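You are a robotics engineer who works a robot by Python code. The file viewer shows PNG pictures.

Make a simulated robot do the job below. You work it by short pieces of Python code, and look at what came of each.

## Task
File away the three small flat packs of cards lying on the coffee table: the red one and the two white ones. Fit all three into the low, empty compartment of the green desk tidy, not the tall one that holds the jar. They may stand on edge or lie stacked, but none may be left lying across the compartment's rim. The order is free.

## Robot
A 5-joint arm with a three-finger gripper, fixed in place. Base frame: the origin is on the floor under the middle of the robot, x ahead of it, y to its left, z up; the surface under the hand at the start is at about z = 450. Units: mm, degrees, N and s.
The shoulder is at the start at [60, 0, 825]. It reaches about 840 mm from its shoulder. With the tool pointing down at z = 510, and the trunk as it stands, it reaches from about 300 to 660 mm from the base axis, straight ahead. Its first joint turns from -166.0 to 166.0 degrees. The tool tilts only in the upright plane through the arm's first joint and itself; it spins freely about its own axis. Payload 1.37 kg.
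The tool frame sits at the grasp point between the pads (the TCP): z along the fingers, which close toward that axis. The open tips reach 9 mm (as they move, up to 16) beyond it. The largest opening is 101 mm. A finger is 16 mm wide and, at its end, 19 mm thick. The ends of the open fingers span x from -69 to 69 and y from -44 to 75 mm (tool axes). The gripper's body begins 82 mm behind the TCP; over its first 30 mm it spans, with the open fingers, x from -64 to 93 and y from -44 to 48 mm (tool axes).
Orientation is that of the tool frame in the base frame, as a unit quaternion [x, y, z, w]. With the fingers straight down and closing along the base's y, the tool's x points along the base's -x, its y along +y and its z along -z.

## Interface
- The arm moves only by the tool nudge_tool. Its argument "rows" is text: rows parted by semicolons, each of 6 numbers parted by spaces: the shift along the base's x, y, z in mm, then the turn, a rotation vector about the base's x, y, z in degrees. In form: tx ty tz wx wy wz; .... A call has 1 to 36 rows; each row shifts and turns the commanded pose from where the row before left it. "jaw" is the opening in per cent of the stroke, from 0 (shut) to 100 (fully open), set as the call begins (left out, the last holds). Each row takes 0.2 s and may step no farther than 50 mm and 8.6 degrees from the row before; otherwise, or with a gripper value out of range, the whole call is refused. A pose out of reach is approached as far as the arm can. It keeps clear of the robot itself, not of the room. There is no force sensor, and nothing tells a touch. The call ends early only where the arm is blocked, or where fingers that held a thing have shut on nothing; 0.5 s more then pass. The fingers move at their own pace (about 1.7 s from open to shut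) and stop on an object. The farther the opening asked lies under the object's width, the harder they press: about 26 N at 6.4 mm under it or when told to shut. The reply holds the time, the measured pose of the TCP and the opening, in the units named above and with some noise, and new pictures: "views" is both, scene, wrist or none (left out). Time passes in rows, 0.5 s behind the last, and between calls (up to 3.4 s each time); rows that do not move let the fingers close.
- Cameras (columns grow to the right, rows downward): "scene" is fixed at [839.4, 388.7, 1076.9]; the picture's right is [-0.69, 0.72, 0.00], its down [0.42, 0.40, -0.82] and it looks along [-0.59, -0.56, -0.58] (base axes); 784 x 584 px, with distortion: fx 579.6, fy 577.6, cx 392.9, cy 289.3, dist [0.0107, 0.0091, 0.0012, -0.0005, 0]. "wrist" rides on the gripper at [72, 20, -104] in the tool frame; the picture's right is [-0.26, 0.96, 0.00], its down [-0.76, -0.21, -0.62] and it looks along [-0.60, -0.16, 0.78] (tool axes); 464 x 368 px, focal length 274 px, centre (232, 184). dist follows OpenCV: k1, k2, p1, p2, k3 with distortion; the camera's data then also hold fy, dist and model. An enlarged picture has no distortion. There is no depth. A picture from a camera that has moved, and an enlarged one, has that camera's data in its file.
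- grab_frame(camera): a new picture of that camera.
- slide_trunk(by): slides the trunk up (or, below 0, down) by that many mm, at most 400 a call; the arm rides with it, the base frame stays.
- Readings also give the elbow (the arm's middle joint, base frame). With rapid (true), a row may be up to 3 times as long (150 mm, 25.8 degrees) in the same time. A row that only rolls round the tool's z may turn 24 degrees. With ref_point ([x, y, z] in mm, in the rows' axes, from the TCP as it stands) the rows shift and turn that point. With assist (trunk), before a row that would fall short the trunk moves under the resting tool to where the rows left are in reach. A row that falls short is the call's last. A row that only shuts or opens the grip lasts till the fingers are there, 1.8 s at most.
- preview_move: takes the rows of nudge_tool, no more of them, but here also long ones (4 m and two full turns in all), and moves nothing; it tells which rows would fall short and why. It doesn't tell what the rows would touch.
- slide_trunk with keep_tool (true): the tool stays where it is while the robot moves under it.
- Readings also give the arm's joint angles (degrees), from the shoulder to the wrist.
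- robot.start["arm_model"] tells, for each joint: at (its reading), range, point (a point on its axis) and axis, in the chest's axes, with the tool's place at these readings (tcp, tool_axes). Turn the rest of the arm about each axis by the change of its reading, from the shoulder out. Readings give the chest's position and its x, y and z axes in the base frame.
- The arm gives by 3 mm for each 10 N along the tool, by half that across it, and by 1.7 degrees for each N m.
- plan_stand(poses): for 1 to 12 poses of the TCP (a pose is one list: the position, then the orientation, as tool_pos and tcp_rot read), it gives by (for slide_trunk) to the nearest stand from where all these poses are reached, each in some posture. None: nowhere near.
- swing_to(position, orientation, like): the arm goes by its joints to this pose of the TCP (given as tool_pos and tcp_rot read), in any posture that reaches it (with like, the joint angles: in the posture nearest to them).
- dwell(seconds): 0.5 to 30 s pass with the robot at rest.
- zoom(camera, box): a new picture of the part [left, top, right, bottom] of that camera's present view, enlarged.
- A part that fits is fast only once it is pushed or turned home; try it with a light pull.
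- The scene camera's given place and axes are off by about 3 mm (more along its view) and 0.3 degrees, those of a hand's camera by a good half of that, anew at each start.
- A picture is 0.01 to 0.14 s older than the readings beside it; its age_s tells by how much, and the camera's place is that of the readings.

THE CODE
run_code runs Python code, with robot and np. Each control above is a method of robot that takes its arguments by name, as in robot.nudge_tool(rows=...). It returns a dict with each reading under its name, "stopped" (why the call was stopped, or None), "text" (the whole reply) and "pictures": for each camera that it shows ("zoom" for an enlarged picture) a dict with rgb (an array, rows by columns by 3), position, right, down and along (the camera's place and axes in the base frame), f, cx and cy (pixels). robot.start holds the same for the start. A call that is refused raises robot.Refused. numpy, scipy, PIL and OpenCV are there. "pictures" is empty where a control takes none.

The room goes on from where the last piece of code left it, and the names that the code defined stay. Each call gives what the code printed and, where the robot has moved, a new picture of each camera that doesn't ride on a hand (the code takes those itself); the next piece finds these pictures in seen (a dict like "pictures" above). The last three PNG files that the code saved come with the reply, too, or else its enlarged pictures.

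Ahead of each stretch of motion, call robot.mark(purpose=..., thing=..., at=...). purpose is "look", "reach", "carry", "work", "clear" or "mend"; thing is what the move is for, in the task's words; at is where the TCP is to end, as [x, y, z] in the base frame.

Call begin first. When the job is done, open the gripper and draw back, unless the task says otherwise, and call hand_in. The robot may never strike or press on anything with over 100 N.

Request:
begin()

```text
The code runs in /workdir/runs/start0.
clock: 0.0
tool_pos: [374.0, -64.7, 756.8]
tcp_rot: [0.0, 1.0, 0.0, 0.001]
finger_gap: 98.3
joint angles: [11.8, 12.4, 0.0, 121.3, 0.0, 46.3, -11.7]
elbow: [165.6, -21.6, 1147.5]
trunk travel left (down, up): [-224.0, 366.0]
chest position: [-0.8, 0.1, 825.5]
chest axes: [[1.0, -0.0002, 0.0003], [0.0002, 1.0, -0.0005], [-0.0003, 0.0005, 1.0]]
at 0 s; pictures: scene
```

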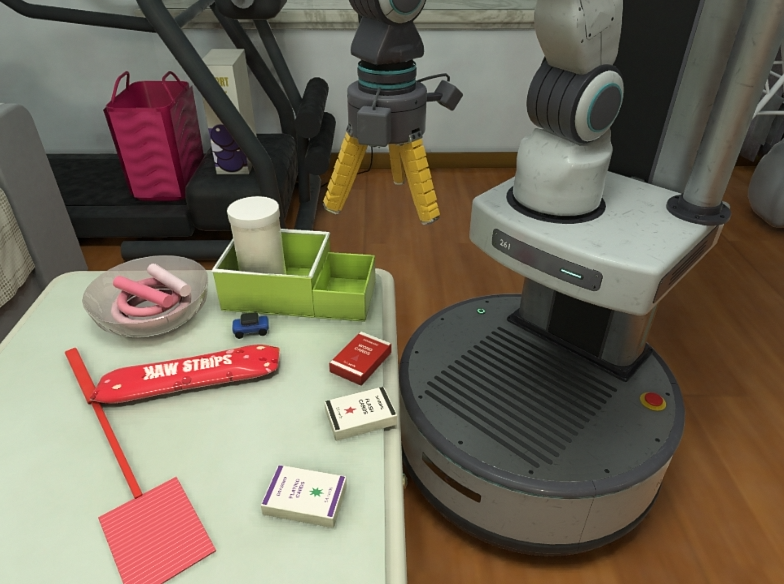

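```python
from PIL import Image
import json
print(robot.start.keys())
print(robot.start['text'])
print(robot.start['arm_model'])
for k,v in robot.start['pictures'].items():
    print(k,{a:b for a,b in v.items() if a!='rgb'})
z1=robot.zoom(camera='scene',box=[200,180,400,330])
z2=robot.zoom(camera='scene',box=[290,320,450,450])
w=robot.grab_frame(camera='wrist')
print(z1['text']); print(w['text'])
Image.fromarray(z1['pictures']['zoom']['rgb']).save('z1.png')
Image.fromarray(z2['pictures']['zoom']['rgb']).save('z2.png')
Image.fromarray(w['pictures']['wrist']['rgb']).resize((928,736),Image.LANCZOS).save('w.png')
for z in (z1['pictures']['zoom'],z2['pictures']['zoom'],w['pictures']['wrist']):
    print({a:b for a,b in z.items() if a!='rgb'}, z['rgb'].shape)
```

```text
dict_keys(['stopped', 'text', 'clock', 'tool_pos', 'tcp_rot', 'finger_gap', 'joint angles', 'elbow', 'trunk travel left (down, up)', 'chest position', 'chest axes', 'pictures', 'arm_model'])
clock: 0.0
tool_pos: [374.0, -64.7, 756.8]
tcp_rot: [0.0, 1.0, 0.0, 0.001]
finger_gap: 98.3
joint angles: [11.8, 12.4, 0.0, 121.3, 0.0, 46.3, -11.7]
elbow: [165.6, -21.6, 1147.5]
trunk travel left (down, up): [-224.0, 366.0]
chest position: [-0.8, 0.1, 825.5]
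chest axes: [[1.0, -0.0002, 0.0003], [0.0002, 1.0, -0.0005], [-0.0003, 0.0005, 1.0]]
{'at': [11.76, 12.35, 0.0, 121.33, 0.0, 46.32, -11.75], 'range': [[-164.0, 164.0], [-84.0, 118.0], [0.0, 0.0], [2.0, 147.0], [0.0, 0.0], [-115.0, 115.0], [-172.0, 172.0]], 'point': [[60.2, -0.4, -156.3], [60.3, -0.4, 0.1], [81.5, -4.9, 99.0], [164.6, -22.3, 322.5], [247.9, -39.6, 289.6], [374.6, -65.9, 165.9], [374.6, -65.9, 95.9]], 'axis': [[-0.0003, 0.0005, -1.0], [0.2038, 0.979, 0.0005], [0.0, 0.0, 0.0], [0.2038, 0.979, 0.0005], [0.0, 0.0, 0.0], [0.2038, 0.979, 0.0005], [-0.0003, 0.0005, -1.0]], 'slides': [False, False, False, False, False, False, False], 'tcp': [374.5, -65.8, -69.0], 'tool_axes': [[-1.0, 0.0002, 0.0003], [0.0002, 1.0, 0.0005], [-0.0003, 0.0005, -1.0]]}
scene {'position': array([ 839.4,  388.7, 1076.9]), 'right': array([-0.6923,  0.7216,  0.    ]), 'down': array([ 0.418 ,  0.4011, -0.8151]), 'along': array([-0.5882, -0.5643, -0.5793]), 'f': 579.6, 'cx': 392.9, 'cy': 289.3, 'fy': 577.6, 'dist': array([ 0.0107,  0.0091,  0.0012, -0.0005,  0.    ]), 'model': 'radial', 'age_s': 0.124}
wrist {'position': array([301.8, -44.5, 860. ]), 'right': array([ 0.2655,  0.9641, -0.0012]), 'down': array([ 0.7558, -0.2074,  0.6211]), 'along': array([ 0.5986, -0.1658, -0.7837]), 'f': 273.7, 'cx': 232.0, 'cy': 184.0, 'age_s': 0.03}
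3.89 times; it has an f, cx and cy of its own
taken
{'position': array([ 839.4,  388.7, 1076.9]), 'right': array([-0.6923,  0.7216,  0.    ]), 'down': array([ 0.418 ,  0.4011, -0.8151]), 'along': array([-0.5882, -0.5643, -0.5793]), 'f': 2252.3, 'cx': 752.2, 'cy': 426.2, 'age_s': 0.124} (585, 784, 3)
{'position': array([ 839.4,  388.7, 1076.9]), 'right': array([-0.6923,  0.7216,  0.    ]), 'down': array([ 0.418 ,  0.4011, -0.8151]), 'along': array([-0.5882, -0.5643, -0.5793]), 'f': 2603.7, 'cx': 494.5, 'cy': -138.4, 'age_s': 0.124} (585, 784, 3)
{'position': array([301.8, -44.5, 860. ]), 'right': array([ 0.2655,  0.9641, -0.0012]), 'down': array([ 0.7558, -0.2074,  0.6211]), 'along': array([ 0.5986, -0.1658, -0.7837]), 'f': 273.7, 'cx': 232.0, 'cy': 184.0, 'age_s': 0.03} (368, 464, 3)
at 0 s; pictures: z1.png, z2.png, w.png
```

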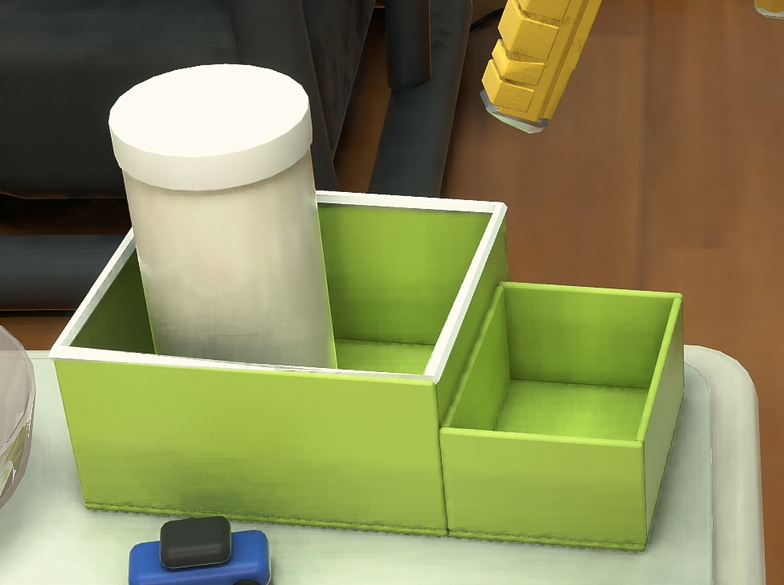

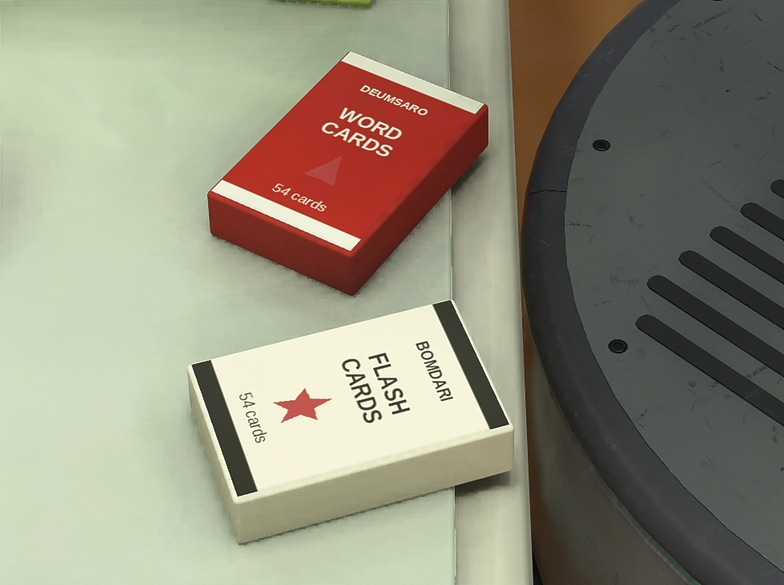

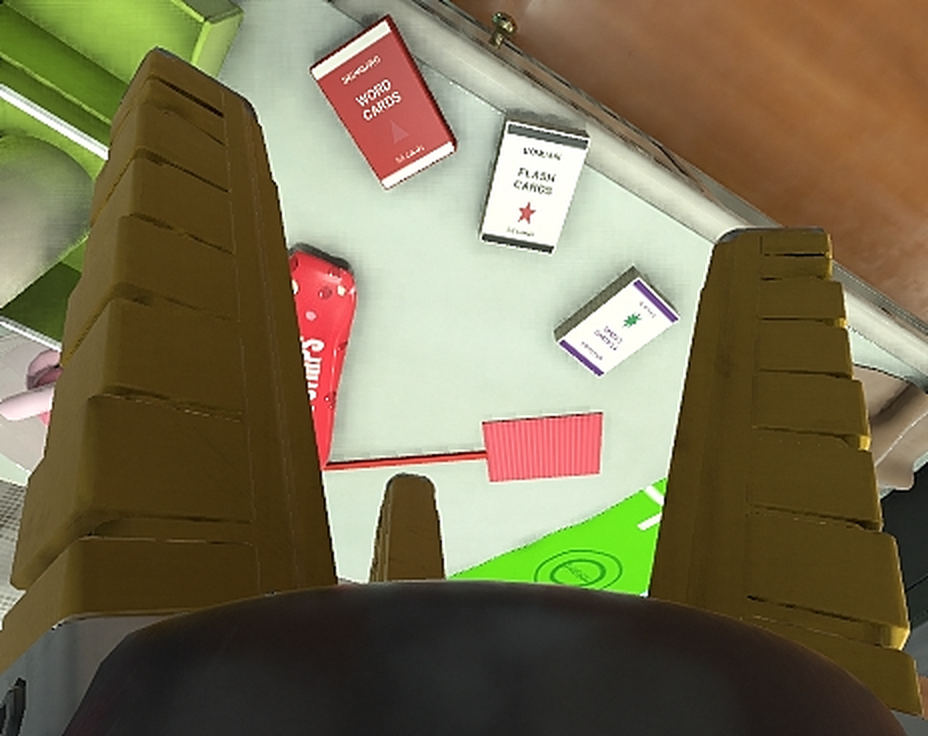

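```python
import cv2
def Z(cam,box,name):
    z=robot.zoom(camera=cam,box=box)['pictures']['zoom']
    Image.fromarray(z['rgb']).save(name+'.png')
    print(name,z['rgb'].shape,z['f'],z['cx'],z['cy'])
    return z
def ray(c,u,v):
    d=c['right']*(u-c['cx'])/c['f']+c['down']*(v-c['cy'])/c.get('fy',c['f'])+c['along']
    return np.array(c['position'],float),d/np.linalg.norm(d)
def onz(c,u,v,z):
    p,d=ray(c,u,v); return p+d*(z-p[2])/d[2]
def proj(c,P):
    P=np.array(P,float)-c['position']
    zz=P@c['along']
    return np.stack([c['cx']+c['f']*(P@c['right'])/zz, c['cy']+c.get('fy',c['f'])*(P@c['down'])/zz],-1)
def tri(*obs):
    A=np.zeros((3,3));b=np.zeros(3)
    for c,u,v in obs:
        p,d=ray(c,u,v);M=np.eye(3)-np.outer(d,d);A+=M;b+=M@p
    X=np.linalg.solve(A,b)
    return X,[round(float(np.linalg.norm(np.cross(X-ray(*o)[0],ray(*o)[1]))),1) for o in obs]
np.set_printoptions(precision=1,suppress=True)
sA=Z('scene',[280,235,410,332],'sA')
sB=Z('scene',[245,450,375,547],'sB')
sG=Z('scene',[300,110,470,240],'sG')
```

```text
sA (585, 784, 3) 3481.8 679.4 327.5
sB (585, 784, 3) 3502.3 891.2 -971.3
sG (585, 784, 3) 2598.9 427.2 806.6
at 0 s; pictures: sA.png, sB.png, sG.png
```

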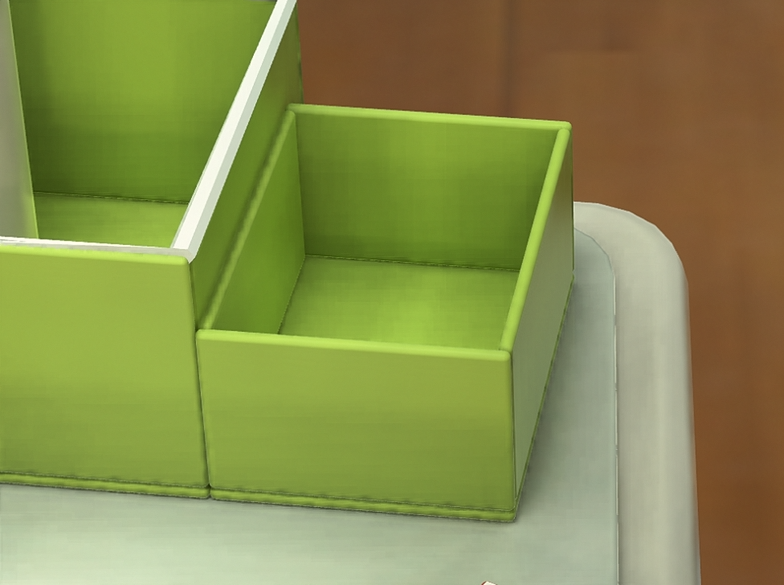

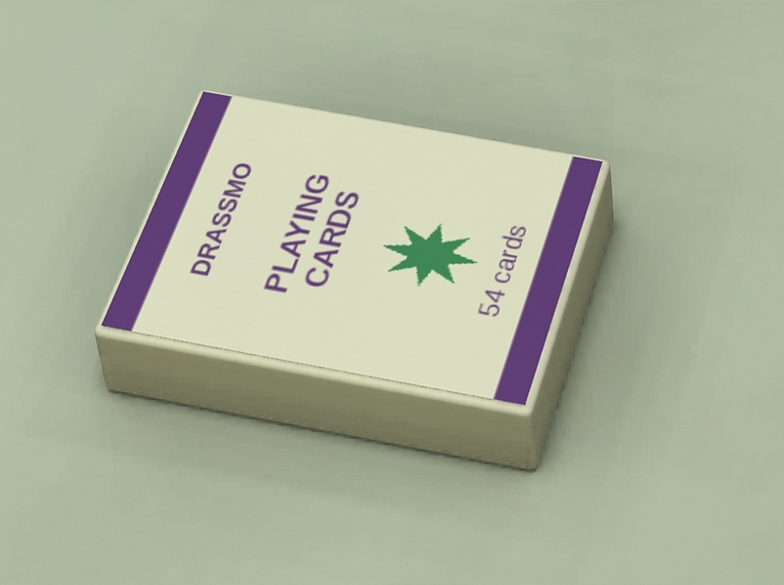

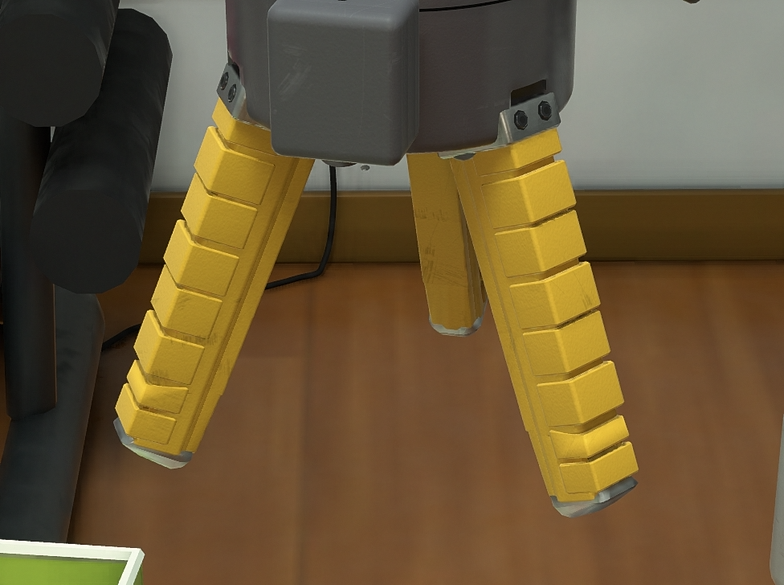

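```python
wR=Z('wrist',[130,0,256,100],'wR')
wF=Z('wrist',[205,42,331,142],'wF')
wP=Z('wrist',[245,110,371,210],'wP')
```

```text
wR (368, 464, 3) 1007.3 375.5 677.1
wF (368, 464, 3) 1007.3 99.5 522.6
wP (368, 464, 3) 1007.3 -47.7 272.3
at 0 s; pictures: wR.png, wF.png, wP.png
```

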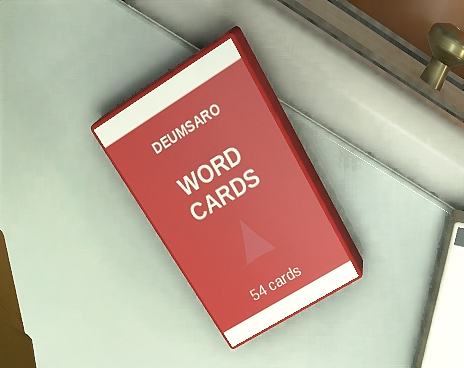

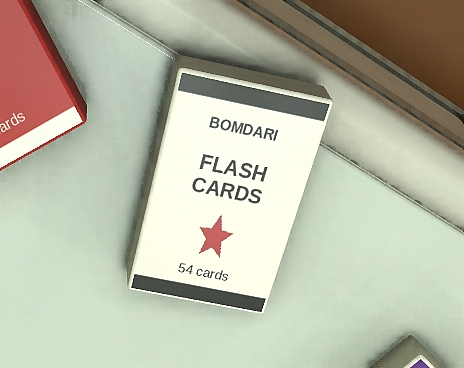

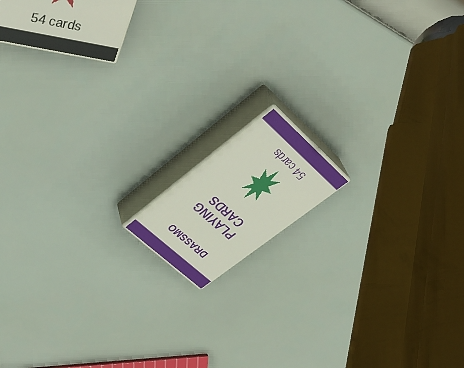

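```python
s2=z2['pictures']['zoom']; s1=z1['pictures']['zoom']
# order: top-left, top-right, bottom-right, bottom-left (as text reads)
packs={'R':(s2,[(349,51),(489,104),(355,256),(208,193)],wR,[(91,128),(232,33),(361,276),(232,350)]),
'F':(s2,[(453,298),(514,428),(235,501),(188,365)],wF,[(177,68),(333,100),(264,314),(128,288)]),
'P':(sB,[(95,330),(202,90),(609,161),(530,411)],wP,[(202,290),(122,227),(273,104),(350,181)])}
for k,(c1,p1,c2,p2) in packs.items():
    Ps=[]
    for a,b in zip(p1,p2):
        X,e=tri((c1,*a),(c2,*b)); Ps.append(X); print(k,X,e)
    Ps=np.array(Ps); print(' ctr',Ps.mean(0),'sides',[round(np.linalg.norm(Ps[i]-Ps[(i+1)%4]),1) for i in range(4)])
def vert(c,top,bot,zb):
    B=onz(c,*bot,zb); p,d=ray(c,*top)
    t=((B-p)[:2]@d[:2])/(d[:2]@d[:2]); return B,p+t*d
for zb in (450,):
    print('R',vert(s2,(355,256),(354,296),zb))
    print('F',vert(s2,(235,501),(240,545),zb))
    print('P',vert(sB,(530,411),(536,472),zb))
    print('tidy',vert(sA,(511,352),(516,522),zb),vert(sA,(197,330),(210,500),zb))
    print('tall',vert(s1,(437,378),(447,536),zb),vert(s1,(50,352),(86,509),zb))
```

```text
R [ 342.  -160.3  465.7] [1.7, 1.7]
R [ 328.4 -102.4  466.5] [1.3, 1.3]
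R [414.7 -82.3 465.5] [0.8, 0.8]
R [ 428.7 -139.9  466. ] [1.3, 1.3]
 ctr [ 378.5 -121.2  465.9] sides [np.float64(59.4), np.float64(88.6), np.float64(59.3), np.float64(89.1)]
F [405.6 -44.7 465.3] [1.2, 1.2]
F [432.4   8.9 465.4] [1.6, 1.6]
F [512.4 -30.9 466.3] [1.7, 1.7]
F [485.5 -84.1 465.5] [1.5, 1.5]
 ctr [459.  -37.7 465.6] sides [np.float64(59.9), np.float64(89.3), np.float64(59.6), np.float64(89.1)]
P [648.1 -10.4 466.5] [1.7, 1.7]
P [598.5 -42.5 465.9] [1.1, 1.1]
P [550.4  32.5 465.3] [1.5, 1.5]
P [600.3  64.1 466.1] [1.2, 1.2]
 ctr [599.3  10.9 465.9] sides [np.float64(59.1), np.float64(89.1), np.float64(59.1), np.float64(88.5)]
R (array([417.7, -81.3, 450. ]), array([417.1, -80.7, 468.4]))
F (array([514.7, -29.8, 450. ]), array([515. , -30. , 469.9]))
P (array([602.6,  65.3, 450. ]), array([602.5,  65.3, 470.3]))
tidy (array([ 305.3, -189. ,  450. ]), array([ 305.1, -188.8,  510.4])) (array([ 359.7, -260.5,  450. ]), array([ 358.9, -259.8,  510.5]))
tall (array([ 359.4, -262. ,  450. ]), array([ 357.4, -260.5,  535.6])) (array([ 460.7, -396.4,  450. ]), array([ 461.5, -396.8,  536.2]))
at 0 s; pictures: none, as the robot has not moved
```

```python
for zb in (447,450):
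    zt=zb+60.5
    C=np.array([onz(sA,*p,zt) for p in [(197,330),(511,352),(572,123),(290,103)]])
    print(zb,C,[round(np.linalg.norm(C[i]-C[(i+1)%4]),1) for i in range(4)],C.mean(0))
    Ci=np.array([onz(sA,*p,zt) for p in [(211,329),(502,349),(559,129),(297,111)]])
    print(Ci,[round(np.linalg.norm(Ci[i]-Ci[(i+1)%4]),1) for i in range(4)],Ci.mean(0))
    for i in range(4):
        d=C[(i+1)%4]-C[i]; print(np.degrees(np.arctan2(d[1],d[0])))
    p,d=ray(sA,305,255); B=Ci[3]; t=((B-p)[:2]@d[:2])/(d[:2]@d[:2]); print('floor',p+t*d)
    T=np.array([onz(s1,*p,zb+86) for p in [(50,352),(437,378),(507,203)]]); print('tall',T)
# fingers
for p in [(186,462),(114,425),(556,508),(636,482),(455,333)]:
    print(p,onz(sG,*p,750)-np.array([374,-64.7,756.8]))
```

```text
447 [[ 356.3 -263.3  507.5]
 [ 302.4 -191.7  507.5]
 [ 205.7 -265.   507.5]
 [ 258.1 -336.5  507.5]] [np.float64(89.6), np.float64(121.3), np.float64(88.6), np.float64(122.5)] [ 280.6 -264.1  507.5]
[[ 353.3 -260.8  507.5]
 [ 303.1 -194.6  507.5]
 [ 210.9 -265.4  507.5]
 [ 259.7 -331.4  507.5]] [np.float64(83.1), np.float64(116.2), np.float64(82.0), np.float64(117.2)] [ 281.8 -263.   507.5]
127.01541215697476
-142.826233049638
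-53.76359991676524
36.70916802392564
floor [ 260.4 -331.9  453.7]
tall [[ 459.2 -401.4  533. ]
 [ 355.1 -263.6  533. ]
 [ 234.7 -356.   533. ]]
450 [[ 358.9 -259.8  510.5]
 [ 305.2 -188.7  510.5]
 [ 209.1 -261.6  510.5]
 [ 261.2 -332.7  510.5]] [np.float64(89.1), np.float64(120.6), np.float64(88.2), np.float64(121.8)] [ 283.6 -260.7  510.5]
[[ 355.8 -257.4  510.5]
 [ 305.9 -191.5  510.5]
 [ 214.3 -262.   510.5]
 [ 262.8 -327.6  510.5]] [np.float64(82.6), np.float64(115.6), np.float64(81.6), np.float64(116.6)] [ 284.7 -259.6  510.5]
127.01541215697473
-142.8262330496381
-53.763599916765216
36.70916802392564
floor [ 263.5 -328.1  457. ]
tall [[ 461.3 -397.   536. ]
 [ 357.8 -260.   536. ]
 [ 238.  -351.9  536. ]]
(186, 462) [ 63.5 -21.4  -6.8]
(114, 425) [ 62.7 -51.7  -6.8]
(556, 508) [14.  66.6 -6.8]
(636, 482) [-11.1  72.5  -6.8]
(455, 333) [-44.4 -24.5  -6.8]
at 0 s; pictures: none, as the robot has not moved
```

```python
wT=Z('wrist',[0,0,151,120],'wT')
sG1=Z('scene',[290,150,420,247],'sG1')
sG2=Z('scene',[300,10,500,230],'sG2')
```

```text
wT (368, 464, 3) 839.4 711.5 564.3
sG1 (585, 784, 3) 3478.9 619.1 839.2
sG2 (585, 784, 3) 1537.5 373.0 742.5
at 0 s; pictures: wT.png, sG1.png, sG2.png
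```

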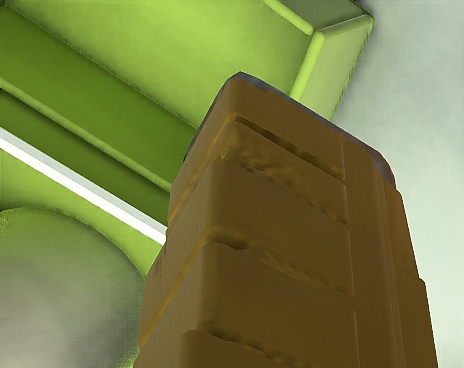

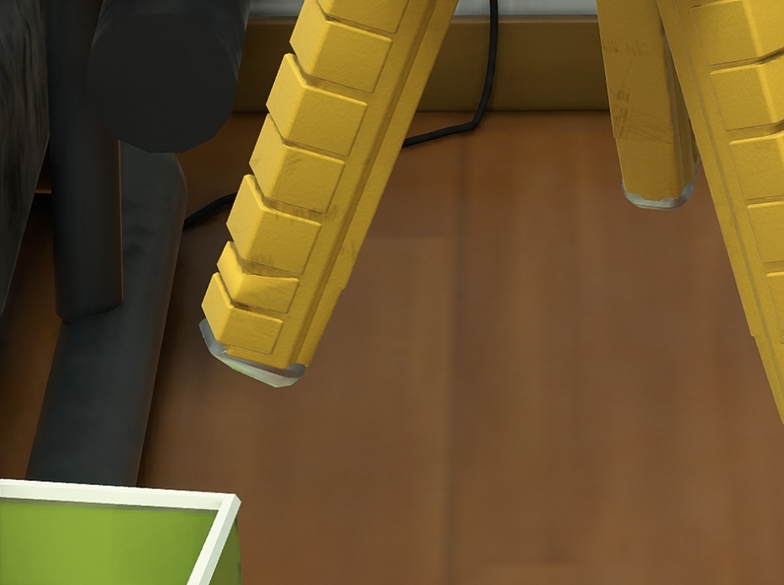

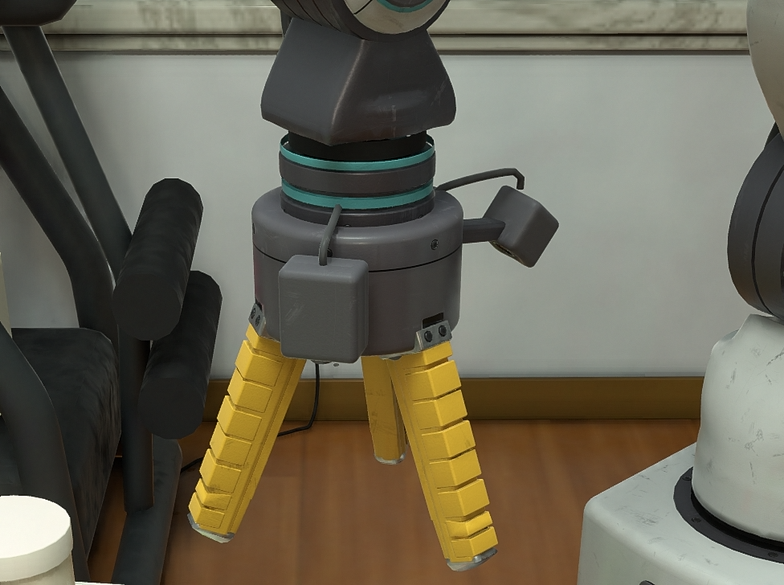

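```python
wA=Z('wrist',[310,100,436,200],'wA')
wB=Z('wrist',[160,225,248,295],'wB')
sG3=Z('scene',[370,150,500,247],'sG3')
```

```text
wA (368, 464, 3) 1007.3 -286.9 309.1
wB (368, 464, 3) 1439.0 379.2 -215.5
sG3 (585, 784, 3) 3478.9 139.3 839.2
at 0 s; pictures: wA.png, wB.png, sG3.png
```

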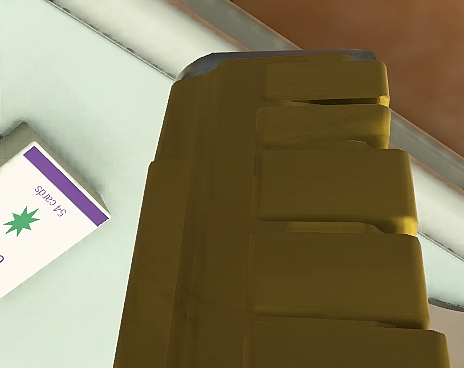

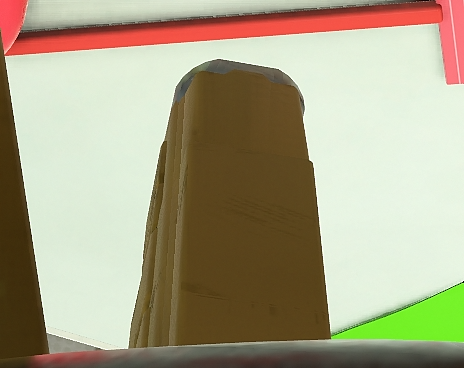

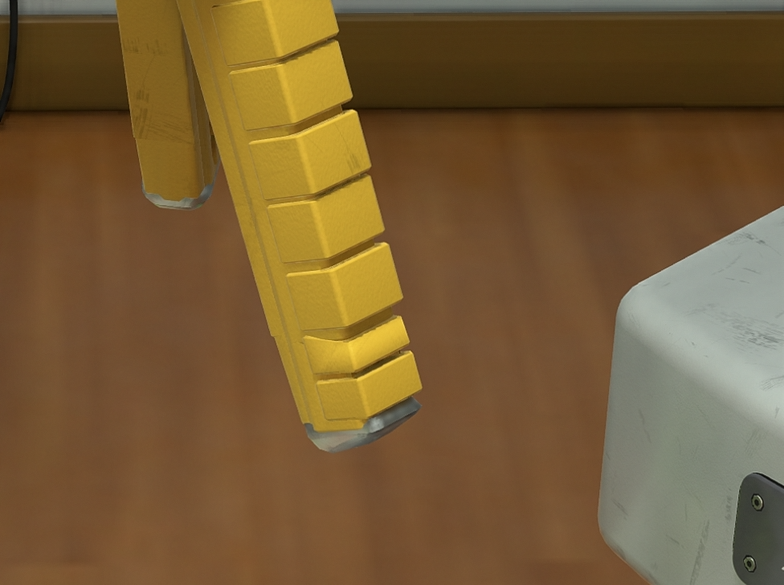

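```python
from scipy.spatial.transform import Rotation as Rot
p0=np.array(robot.start['tool_pos']);R0=Rot.from_quat(robot.start['tcp_rot']).as_matrix()
ww=w['pictures']['wrist']
CT={'position':R0.T@(ww['position']-p0),'right':R0.T@ww['right'],'down':R0.T@ww['down'],'along':R0.T@ww['along']}
np.set_printoptions(precision=3); print(CT); np.set_printoptions(precision=1)
def intool(c):
    d=dict(CT); d.update(f=c['f'],cx=c['cx'],cy=c['cy']); return d
def onplane(c,u,v,n,dd):
    p,d=ray(c,u,v); n=np.array(n,float); return p+d*(dd-p@n)/(d@n)
for uv,x in [((172,84),-7),((155,160),-7),((150,163),-8),((115,367),-8),((195,80),7),((170,367),8),((212,54),6),((372,51),6),((385,64),8),((408,152),8),((445,335),8)]:
    print(uv,onplane(intool(wA),*uv,[1,0,0],x))
for uv,x in [((650/2,595/2),-8),((905/2,620/2),8)]:
    print(uv,onplane(intool(ww),*uv,[1,0,0],x))
```

```text
{'position': array([  71.993,   20.2  , -103.344]), 'right': array([-0.265,  0.964,  0.002]), 'down': array([-0.757, -0.207, -0.62 ]), 'along': array([-0.597, -0.166,  0.785])}
(172, 84) [-7.  66.2 29.7]
(155, 160) [-7.  58.  11.9]
(150, 163) [-8.  57.7 12.9]
(115, 367) [ -8.   42.4 -23. ]
(195, 80) [ 7.  60.5  5.8]
(170, 367) [  8.   42.  -40.3]
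(212, 54) [ 6.  65.  12.5]
(372, 51) [ 6.  79.5  4.8]
(385, 64) [ 8.  77.4 -1.7]
(408, 152) [  8.   71.6 -18. ]
(445, 335) [  8.   62.1 -42.4]
(325.0, 297.5) [ -8.   26.3 -61.1]
(452.5, 310.0) [  8.   48.6 -75.7]
at 0 s; pictures: none, as the robot has not moved
```

```python
for uv,x in [((172,84),6),((155,160),6.5),((150,163),7),((115,367),7),((190,64),4)]:
    print(uv,onplane(intool(wA),*uv,[1,0,0],x))
print(onplane(intool(ww),325,297.5,[1,0,0],7))
# far finger (direction 210 deg): pad face corners in its own radial / tangential axes
er=np.array([np.cos(np.radians(210)),np.sin(np.radians(210)),0]); et=np.array([-er[1],er[0],0])
for r0 in (55,):
    n=er-np.array([0,0,0.43])
    for uv in [(195,75),(297,88),(307,160),(314,163),(330,338),(180,340),(184,160),(168,340),(215,60),(275,70)]:
        X=onplane(intool(wB),*uv,n,r0); print(uv,round(X@er,1),round(X@et,1),round(X[2],1))
def totool(c,p,R):
    d=dict(c); d.update(position=R.T@(c['position']-p),right=R.T@c['right'],down=R.T@c['down'],along=R.T@c['along']); return d
c=totool(sG3,p0,R0)
for uv,x in [((303,422),-6),((270,335),-7),((165,0),-7),((364,421),-8),((422,392),8),((337,326),-8),((403,298),8),((325,451),-4)]:
    print(uv,onplane(c,*uv,[1,0,0],x))
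```

```text
(172, 84) [ 6.  58.7  7.8]
(155, 160) [ 6.5 51.5 -7.8]
(150, 163) [ 7.  50.7 -8.9]
(115, 367) [  7.   38.2 -38. ]
(190, 64) [ 4.  63.3 14.9]
[  7.   25.1 -69. ]
(195, 75) 57.5 6.7 5.8
(297, 88) 57.9 -5.3 6.7
(307, 160) 51.5 -5.7 -8.0
(314, 163) 51.4 -6.4 -8.4
(330, 338) 39.9 -6.2 -35.2
(180, 340) 38.6 6.8 -38.0
(184, 160) 50.0 7.4 -11.7
(168, 340) 38.6 7.8 -38.2
(215, 60) 59.3 4.4 10.0
(275, 70) 59.3 -2.8 10.1
(303, 422) [-6.  57.3  9.6]
(270, 335) [-7.  49.  -6.8]
(165, 0) [ -7.   20.2 -67.3]
(364, 421) [-8.  74.5  2.2]
(422, 392) [ 8.  75.6  1.6]
(337, 326) [ -8.   66.8 -15.4]
(403, 298) [  8.   69.7 -16.6]
(325, 451) [-4.  61.6 15.3]
at 0 s; pictures: none, as the robot has not moved
```

```python
def yaw_of(q):
    R=Rot.from_quat(q).as_matrix(); return (np.degrees(np.arctan2(R[1,1],R[0,1]))-90+200)%360-200
cmd={'p':p0.copy(),'yaw':0.0}
def plan(way,yaw,vmax=40,wmax=8.3,rad=40,yspan=(0,1),nmin=2):
    pts=[cmd['p']]+[np.array(x,float) for x in way]
    dense=[pts[0]]
    for i in range(1,len(pts)-1):
        a,b,c=pts[i-1],pts[i],pts[i+1]
        la,lc=np.linalg.norm(a-b),np.linalg.norm(c-b)
        A=b+(a-b)/la*min(rad,la*.5);Cc=b+(c-b)/lc*min(rad,lc*.5)
        for t in np.linspace(0,1,15): dense.append((1-t)**2*A+2*t*(1-t)*b+t*t*Cc)
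    dense.append(pts[-1]); dense=np.array(dense)
    s=np.r_[0,np.cumsum(np.linalg.norm(np.diff(dense,axis=0),axis=1))]
    def ease(t,a=0.2):
        t=np.clip(t,0,1); v=1/(1-a)
        return np.where(t<a,v*t*t/(2*a),np.where(t>1-a,1-v*(1-t)**2/(2*a),v*(t-a/2)))
    for n in range(nmin,37):
        t=np.linspace(0,1,n+1); ss=ease(t,0.25)*s[-1]
        P=np.stack([np.interp(ss,s,dense[:,k]) for k in range(3)],1)
        Y=cmd['yaw']+(yaw-cmd['yaw'])*ease((t-yspan[0])/(yspan[1]-yspan[0]),0.12)
        if np.linalg.norm(np.diff(P,axis=0),axis=1).max()<=vmax and np.abs(np.diff(Y)).max()<=wmax: break
    else: raise ValueError('too long')
    rows='; '.join('%.2f %.2f %.2f 0 0 %.3f'%(*d,y) for d,y in zip(np.diff(P,axis=0),np.diff(Y)))
    return rows,P,Y
def go(way,yaw=None,jaw=None,views=None,**k):
    global last
    if yaw is None: yaw=cmd['yaw']
    rows,P,Y=plan(way,yaw,**k)
    a={'rows':rows}
    if jaw is not None: a['jaw']=jaw
    if views: a['views']=views
    last=robot.nudge_tool(**a)
    cmd['p']=P[-1];cmd['yaw']=yaw
    print(len(P)-1,'rows; stopped',last['stopped'],'pos',last['tool_pos'],'yaw %.1f'%yaw_of(last['tcp_rot']),'gap',last['finger_gap'],'j',last['joint angles'],'t',last['clock'])
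    return last
seq=[((381.7,-134.7,468),13.2),((381.7,-134.7,560),13.2),((268,-243,570),-143),((268,-243,520),-143),((268,-243,570),-143),((453,-50,468),-26.3),((268,-243,570),-143),((587.6,3.4,540),-57.3),((587.6,3.4,468),-57.3)]
pp,yy=p0,0;rows=[]
for p,y in seq:
    rows.append('%.1f %.1f %.1f 0 0 %.1f'%(*(np.array(p)-pp),y-yy));pp=np.array(p);yy=y
print(robot.preview_move(rows='; '.join(rows))['text'])
```

```text
every row is in reach
at 0 s; pictures: scene
```

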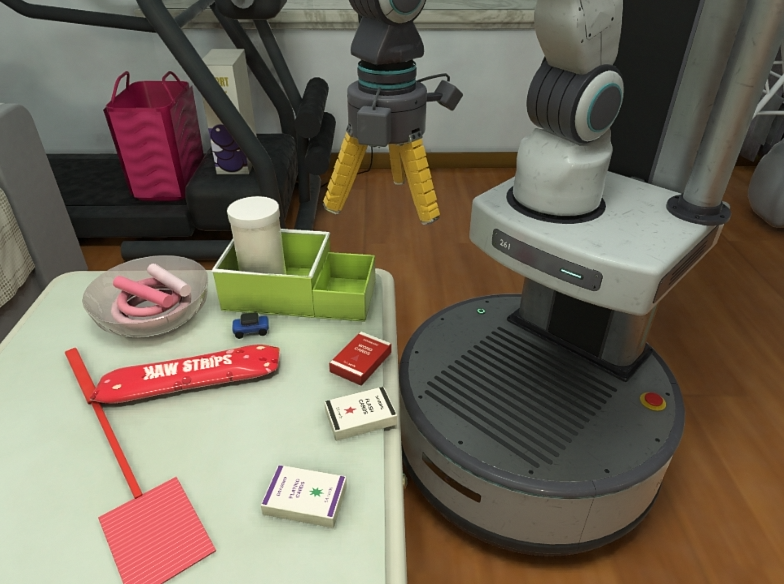

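```python
robot.mark(purpose='reach',thing='red pack of cards',at=[381.7,-134.7,468])
go([(381.7,-134.7,590),(381.7,-134.7,525)],yaw=13.2,views='wrist')
p1=np.array(last['tool_pos']);R1=Rot.from_quat(last['tcp_rot']).as_matrix()
w1=last['pictures']['wrist']
def up(c,name,k=2):
    im=Image.fromarray(c['rgb']); im.resize((im.width*k,im.height*k),Image.LANCZOS).save(name+'.png')
up(w1,'w1')
s3=Z('scene',[270,260,450,395],'s3')
```

```text
9 rows; stopped None pos [381.6, -134.5, 523.7] yaw 13.1 gap 98.3 j [22.7, 50.0, 0.0, 122.7, 0.0, 7.4, -36.0] t 2.3
s3 (585, 784, 3) 2503.7 533.7 127.0
at 2 s; pictures: scene, w1.png, s3.png
```

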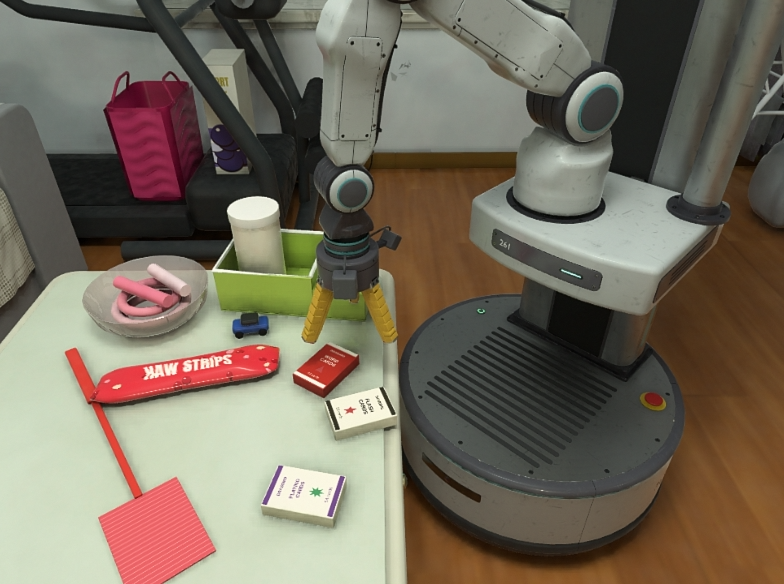

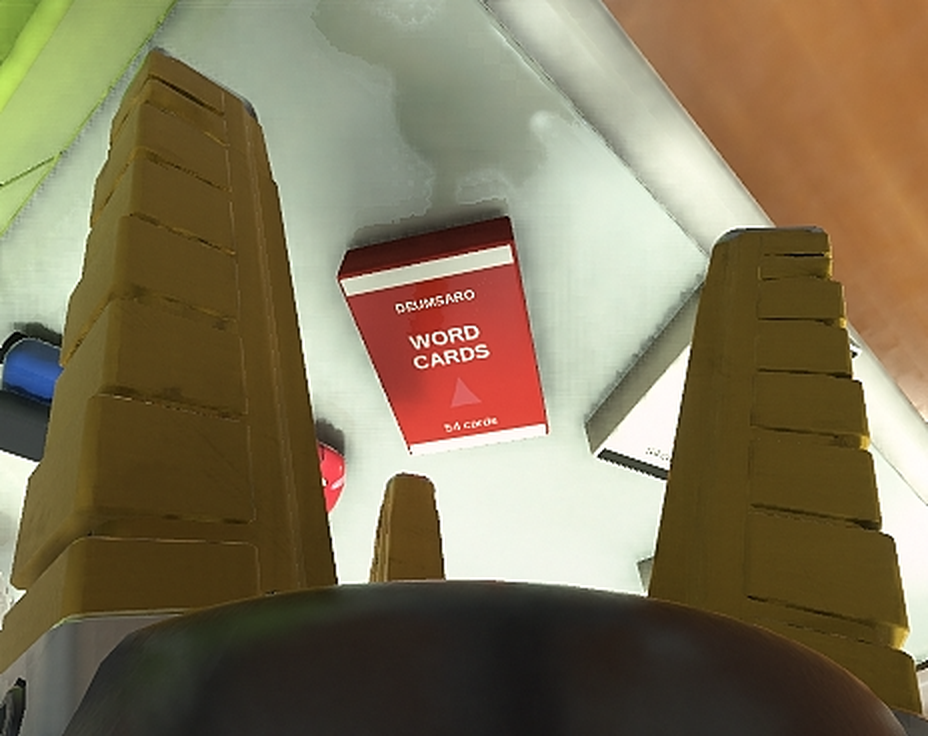

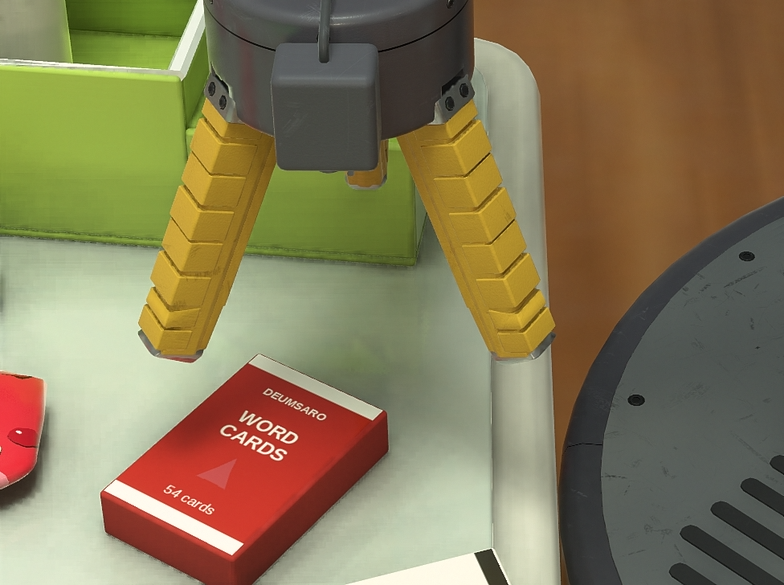

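```python
s4=Z('scene',[275,335,420,443],'s4')
wR1=Z('wrist',[145,102,309,232],'wR1')
a=robot.start['pictures']['scene']['rgb'].astype(int);b=robot.grab_frame(camera='scene')['pictures']['scene']['rgb'].astype(int)
Image.fromarray(np.clip(np.abs(a-b)*3,0,255).astype('uint8')).save('diff.png')
```

```text
s4 (585, 784, 3) 3131.6 636.9 -247.3
wR1 (368, 464, 3) 774.4 246.1 232.1
at 2 s; pictures: s4.png, wR1.png, diff.png
```

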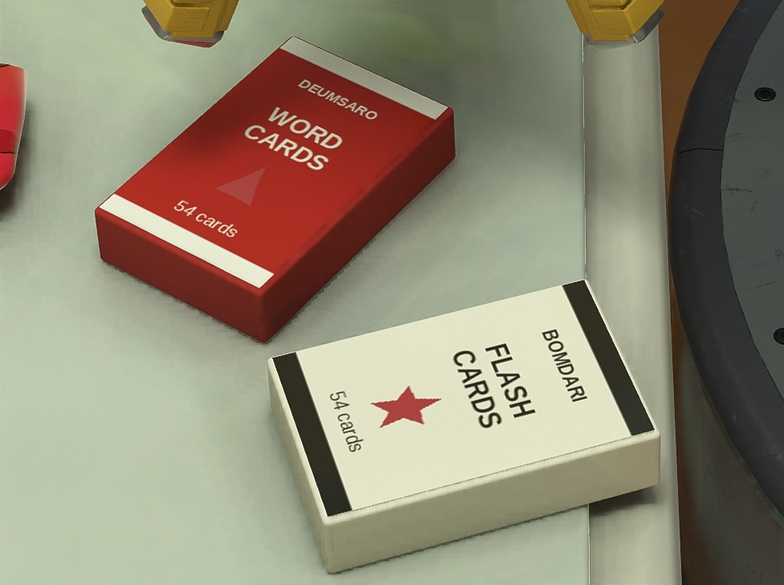

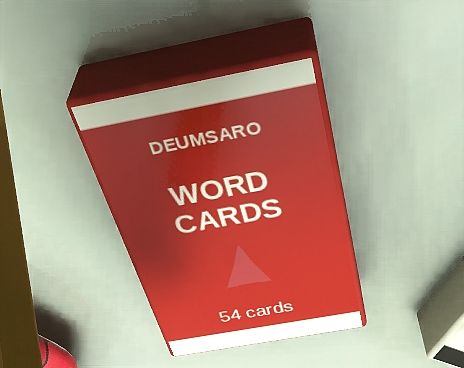

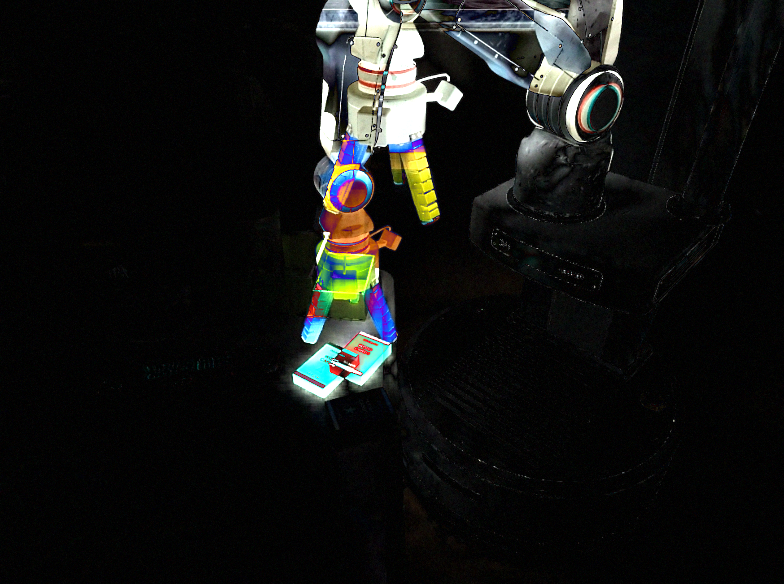

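```python
from scipy.optimize import least_squares
pa=[(291,36),(455,109),(265,291),(94,210)];pb=[(67,102),(318,53),(366,327),(169,357)]
Ps=[]
for a,b in zip(pa,pb):
    X,e=tri((s4,*a),(wR1,*b));Ps.append(X);print(X,e,onz(wR1,*b,466))
def corners(x,y,z,ang,L=89,W=59.3):
    e=np.array([np.cos(np.radians(ang)),np.sin(np.radians(ang)),0]);n=np.array([-e[1],e[0],0]);c=np.array([x,y,z])
    return np.array([c-e*L/2-n*W/2,c-e*L/2+n*W/2,c+e*L/2+n*W/2,c+e*L/2-n*W/2])
def fitpack(c,px,x0,idx=(0,1,2,3)):
    r=least_squares(lambda v:(proj(c,corners(*v)[list(idx)])-np.array(px)).ravel(),x0); return r.x,np.abs(r.fun).max()
print(fitpack(wR1,pb,[420,-140,466,13]),fitpack(s4,pa,[420,-140,466,13]))
for k,(c1,q1,c2,q2) in packs.items():
    x0={'R':[378,-121,466,13],'F':[459,-38,466,-26],'P':[599,11,466,123]}[k]
    print(k,fitpack(c1,q1,x0),fitpack(c2,q2,x0))
sc=robot.start['pictures']['scene']
print('bag',[onz(sc,*p,z) for p,z in [((279,348),458),((279,371),455),((255,380),450)]],onz(w1,172,235,458),onz(w1,160,222,458),onz(ww,177,140,458),onz(ww,150,123,458))
print('car',onz(sc,268,331,452),onz(w1,28,168,465))
```

```text
[ 396.  -178.2  466.1] [1.2, 1.2] [ 395.3 -177.1  466. ]
[ 385.  -119.2  467.2] [0.7, 0.7] [ 385.1 -118.6  466. ]
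[ 471.4 -103.2  467.3] [0.4, 0.4] [ 472.5 -102.7  466. ]
[ 483.4 -162.2  466.3] [0.5, 0.5] [ 483.2 -161.8  466. ]
(array([ 433.7, -140. ,  466.4,   10.1]), np.float64(1.0599687854883086)) (array([ 433.8, -141.9,  466.2,   11.2]), np.float64(1.963473928736164))
R (array([ 380.6, -120.6,  468.2,   13.7]), np.float64(1.1800187829948925)) (array([ 377.9, -120.4,  464.8,   13. ]), np.float64(0.8618198175825569))
F (array([460.1, -38.7, 466.2, -26.9]), np.float64(0.5738168132448891)) (array([457.4, -36.6, 467.3, -26.3]), np.float64(1.0802337253220458))
P (array([599.4,   8.7, 464.5, 122.4]), np.float64(1.5061529797199)) (array([598.5,  12. , 465.6, 122.7]), np.float64(0.8283885098510098))
bag [array([ 456.5, -233.2,  458. ]), array([ 487.5, -192.7,  455. ]), array([ 522.2, -207.8,  450. ])] [ 499.9 -194.5  458. ] [ 482.5 -202.1  458. ] [ 494.6 -193.   458. ] [ 454.7 -222.6  458. ]
car [ 439.1 -287.8  452. ] [ 416.4 -283.4  465. ]
at 2 s; pictures: none, as the robot has not moved
```

```python
robot.mark(purpose='reach',thing='red pack of cards',at=[436.2,-153.9,468.5])
go([(436.2,-154,497),(436.2,-154,469.5)],yaw=10.4,views='wrist',vmax=18,rad=20)
w2=last['pictures']['wrist'];up(w2,'w2')
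s5=Z('scene',[255,315,400,423],'s5')
```

```text
7 rows; stopped None pos [437.1, -154.4, 467.4] yaw 10.6 gap 98.3 j [22.3, 62.2, 0.0, 104.9, 0.0, 13.0, -32.8] t 4.0
s5 (585, 784, 3) 3131.6 744.9 -139.3
at 4 s; pictures: scene, w2.png, s5.png
```

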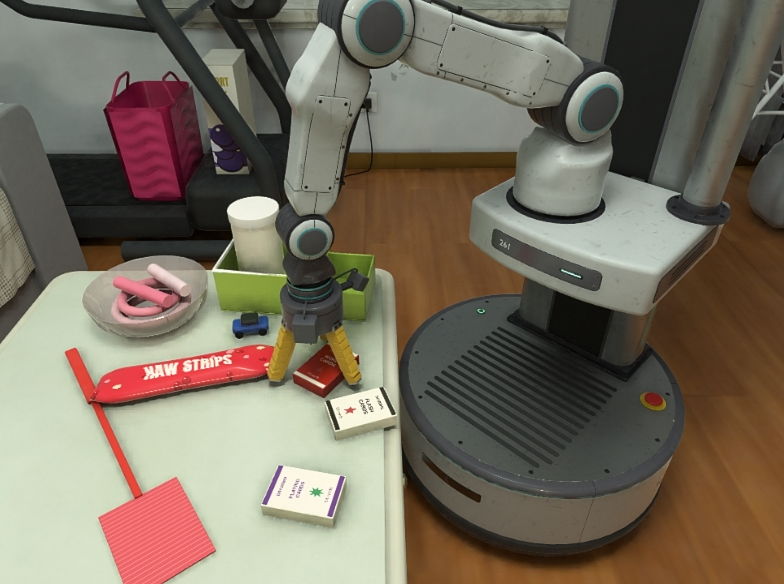

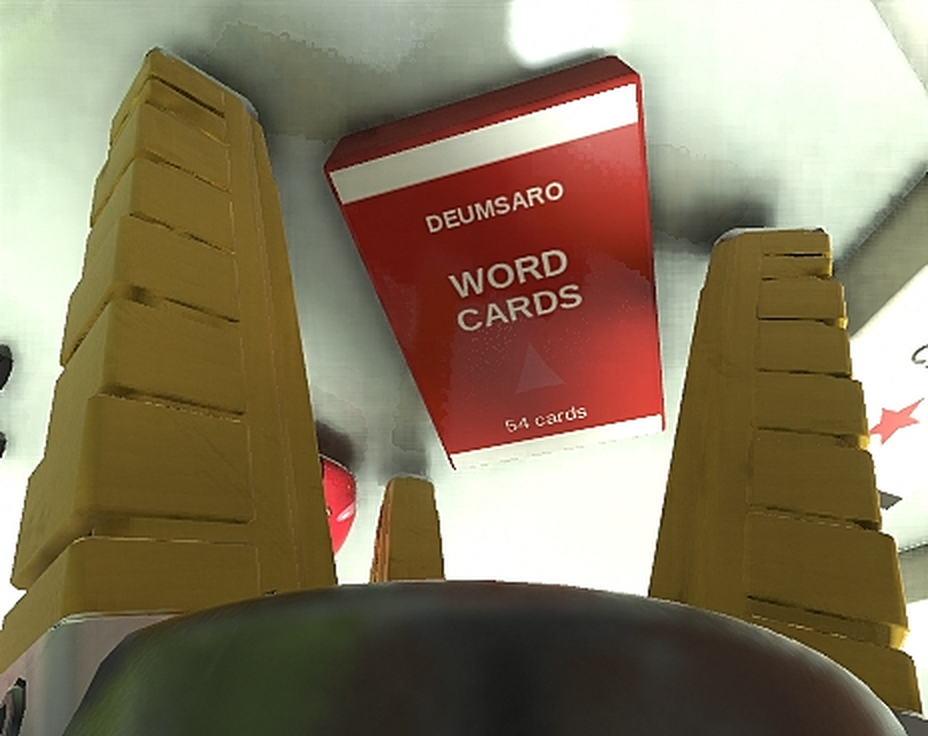

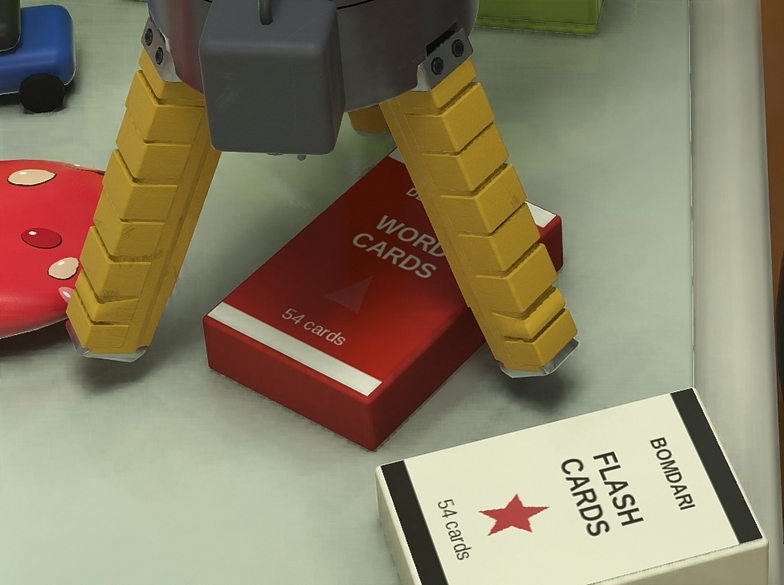

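```python
def pose(r): return np.array(r['tool_pos']),Rot.from_quat(r['tcp_rot']).as_matrix()
v,e=fitpack(w2,np.array([(324,168),(641,76),(666,431),(451,471)])/2,[434,-140,466,10])
p,R=pose(last);off=R.T@(v[:3]-p);print(v,e,off)
print('thick',[ (lambda pd,B:(pd[0]+pd[1]*((B-pd[0])[:2]@pd[1][:2])/(pd[1][:2]@pd[1][:2])))(ray(w2,*uv),corners(*v)[i]) for uv,i in [((341/2,136/2),0),((613/2,54/2),1)]])
if abs(off[0])<2:
    last=robot.nudge_tool(rows='0 0 0 0 0 0',jaw=66,views='wrist');print(last['text'])
    w3=last['pictures']['wrist'];up(w3,'w3')
    s6=Z('scene',[255,315,400,423],'s6')
```

```text
[ 433.1 -138.4  466.9   10.4] 0.9156229848283033 [ 1.  16.5  0.5]
thick [array([ 394.5, -175.8,  446.4]), array([ 384. , -117.3,  444.3])]
clock: 5.0
tool_pos: [435.9, -153.6, 467.8]
tcp_rot: [-0.092, 0.996, 0.001, -0.001]
finger_gap: 80.5
joint angles: [22.3, 62.2, 0.0, 105.2, 0.0, 12.8, -32.8]
elbow: [350.4, -121.6, 950.8]
joints allow a turn about the tool's z of: [200.0, -140.0]
trunk travel left (down, up): [-224.0, 366.0]
chest position: [-0.4, -0.2, 825.5]
chest axes: [[1.0, 0.0, -0.0001], [0.0, 1.0, -0.0002], [0.0001, 0.0002, 1.0]]
s6 (585, 784, 3) 3131.6 744.9 -139.3
at 5 s; pictures: scene, w3.png, s6.png
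```

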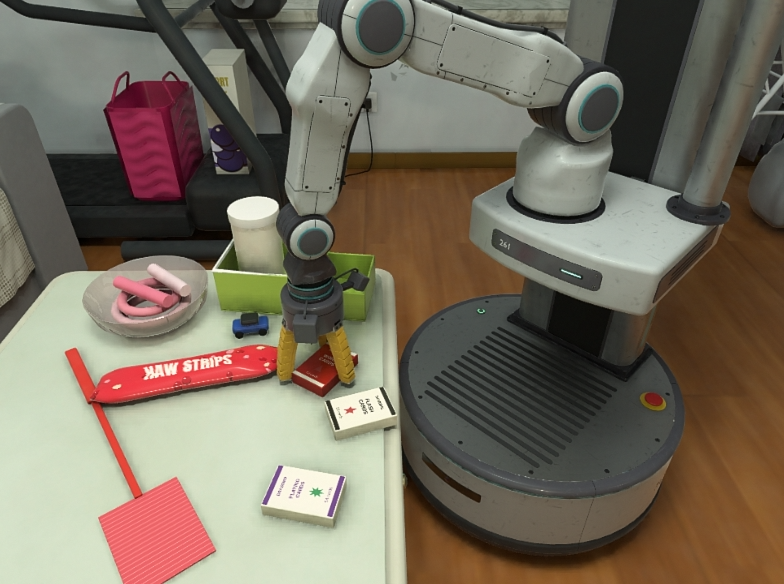

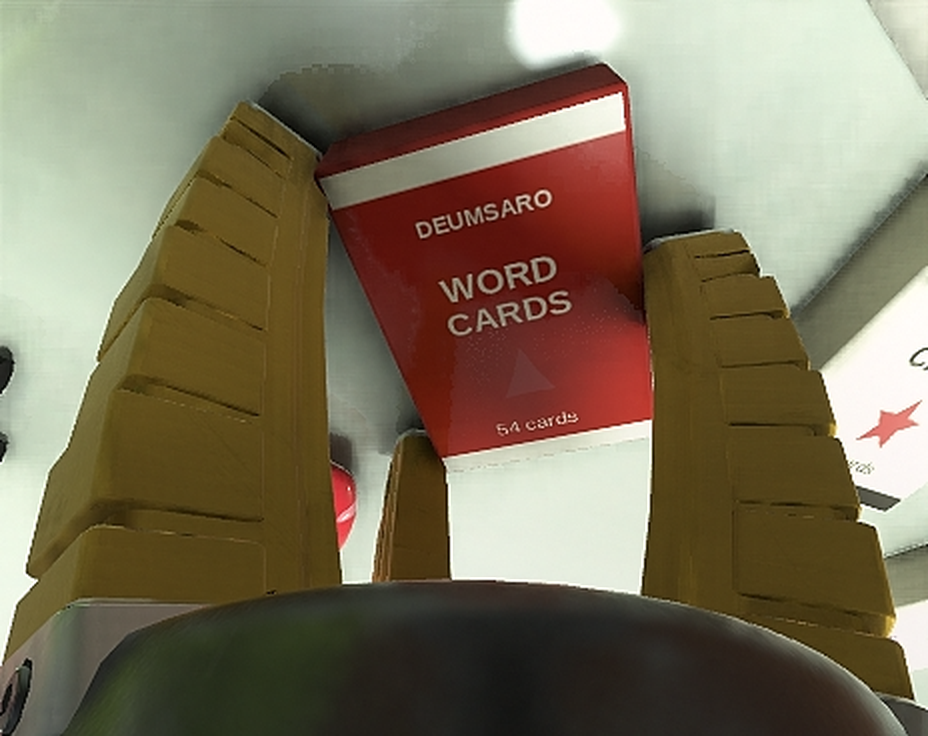

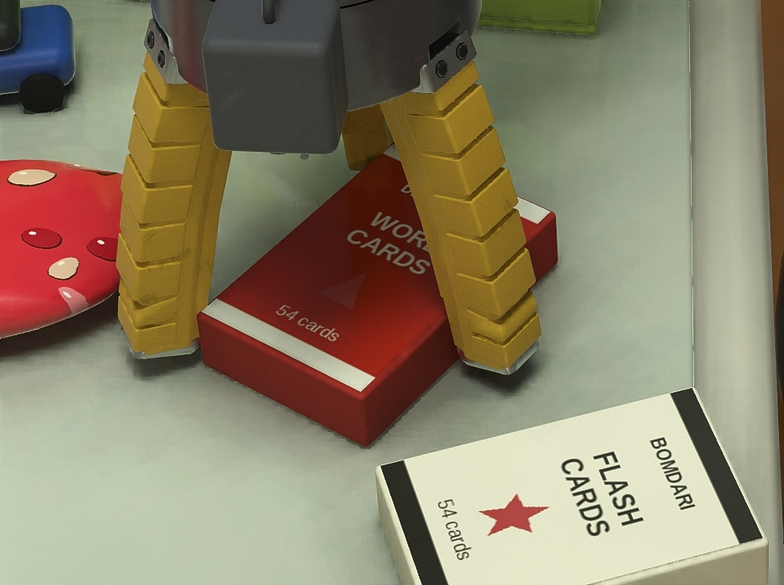

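```python
v,e=fitpack(w3,np.array([(314,174),(628,84),(445,474)])/2,[434,-140,466,10],idx=(0,1,3))
p,R=pose(last);off=R.T@(v[:3]-p);print(v,e,off)
for uv,x in [((644,252),6.5),((652,345),7),((651,500),7),((738,231),7),((757,262),8),((777,280),8),((795,322),8),((822,374),8),((850,440),8),((880,520),8)]:
    print(uv,onplane(intool(w3),uv[0]/2,uv[1]/2,[1,0,0],x))
Image.fromarray(sA['rgb'][200:400,130:330]).resize((1000,1000),Image.BICUBIC).save('c1.png')
Image.fromarray(sA['rgb'][290:410,440:560]).resize((720,720),Image.BICUBIC).save('c2.png')
```

```text
[ 431.9 -142.4  467.2   10.3] 0.12479766190318742 [ 1.8 11.7  0.6]
(644, 252) [ 6.5 44.6 11.3]
(652, 345) [  7.   37.4 -23. ]
(651, 500) [  7.   28.7 -55.8]
(738, 231) [ 7.  64.5  9.8]
(757, 262) [ 8.  62.4 -5.5]
(777, 280) [  8.   62.9 -13. ]
(795, 322) [  8.   60.3 -26.1]
(822, 374) [  8.   58.2 -39.3]
(850, 440) [  8.   55.4 -52.3]
(880, 520) [  8.   52.5 -64.4]
at 5 s; pictures: c1.png, c2.png
```

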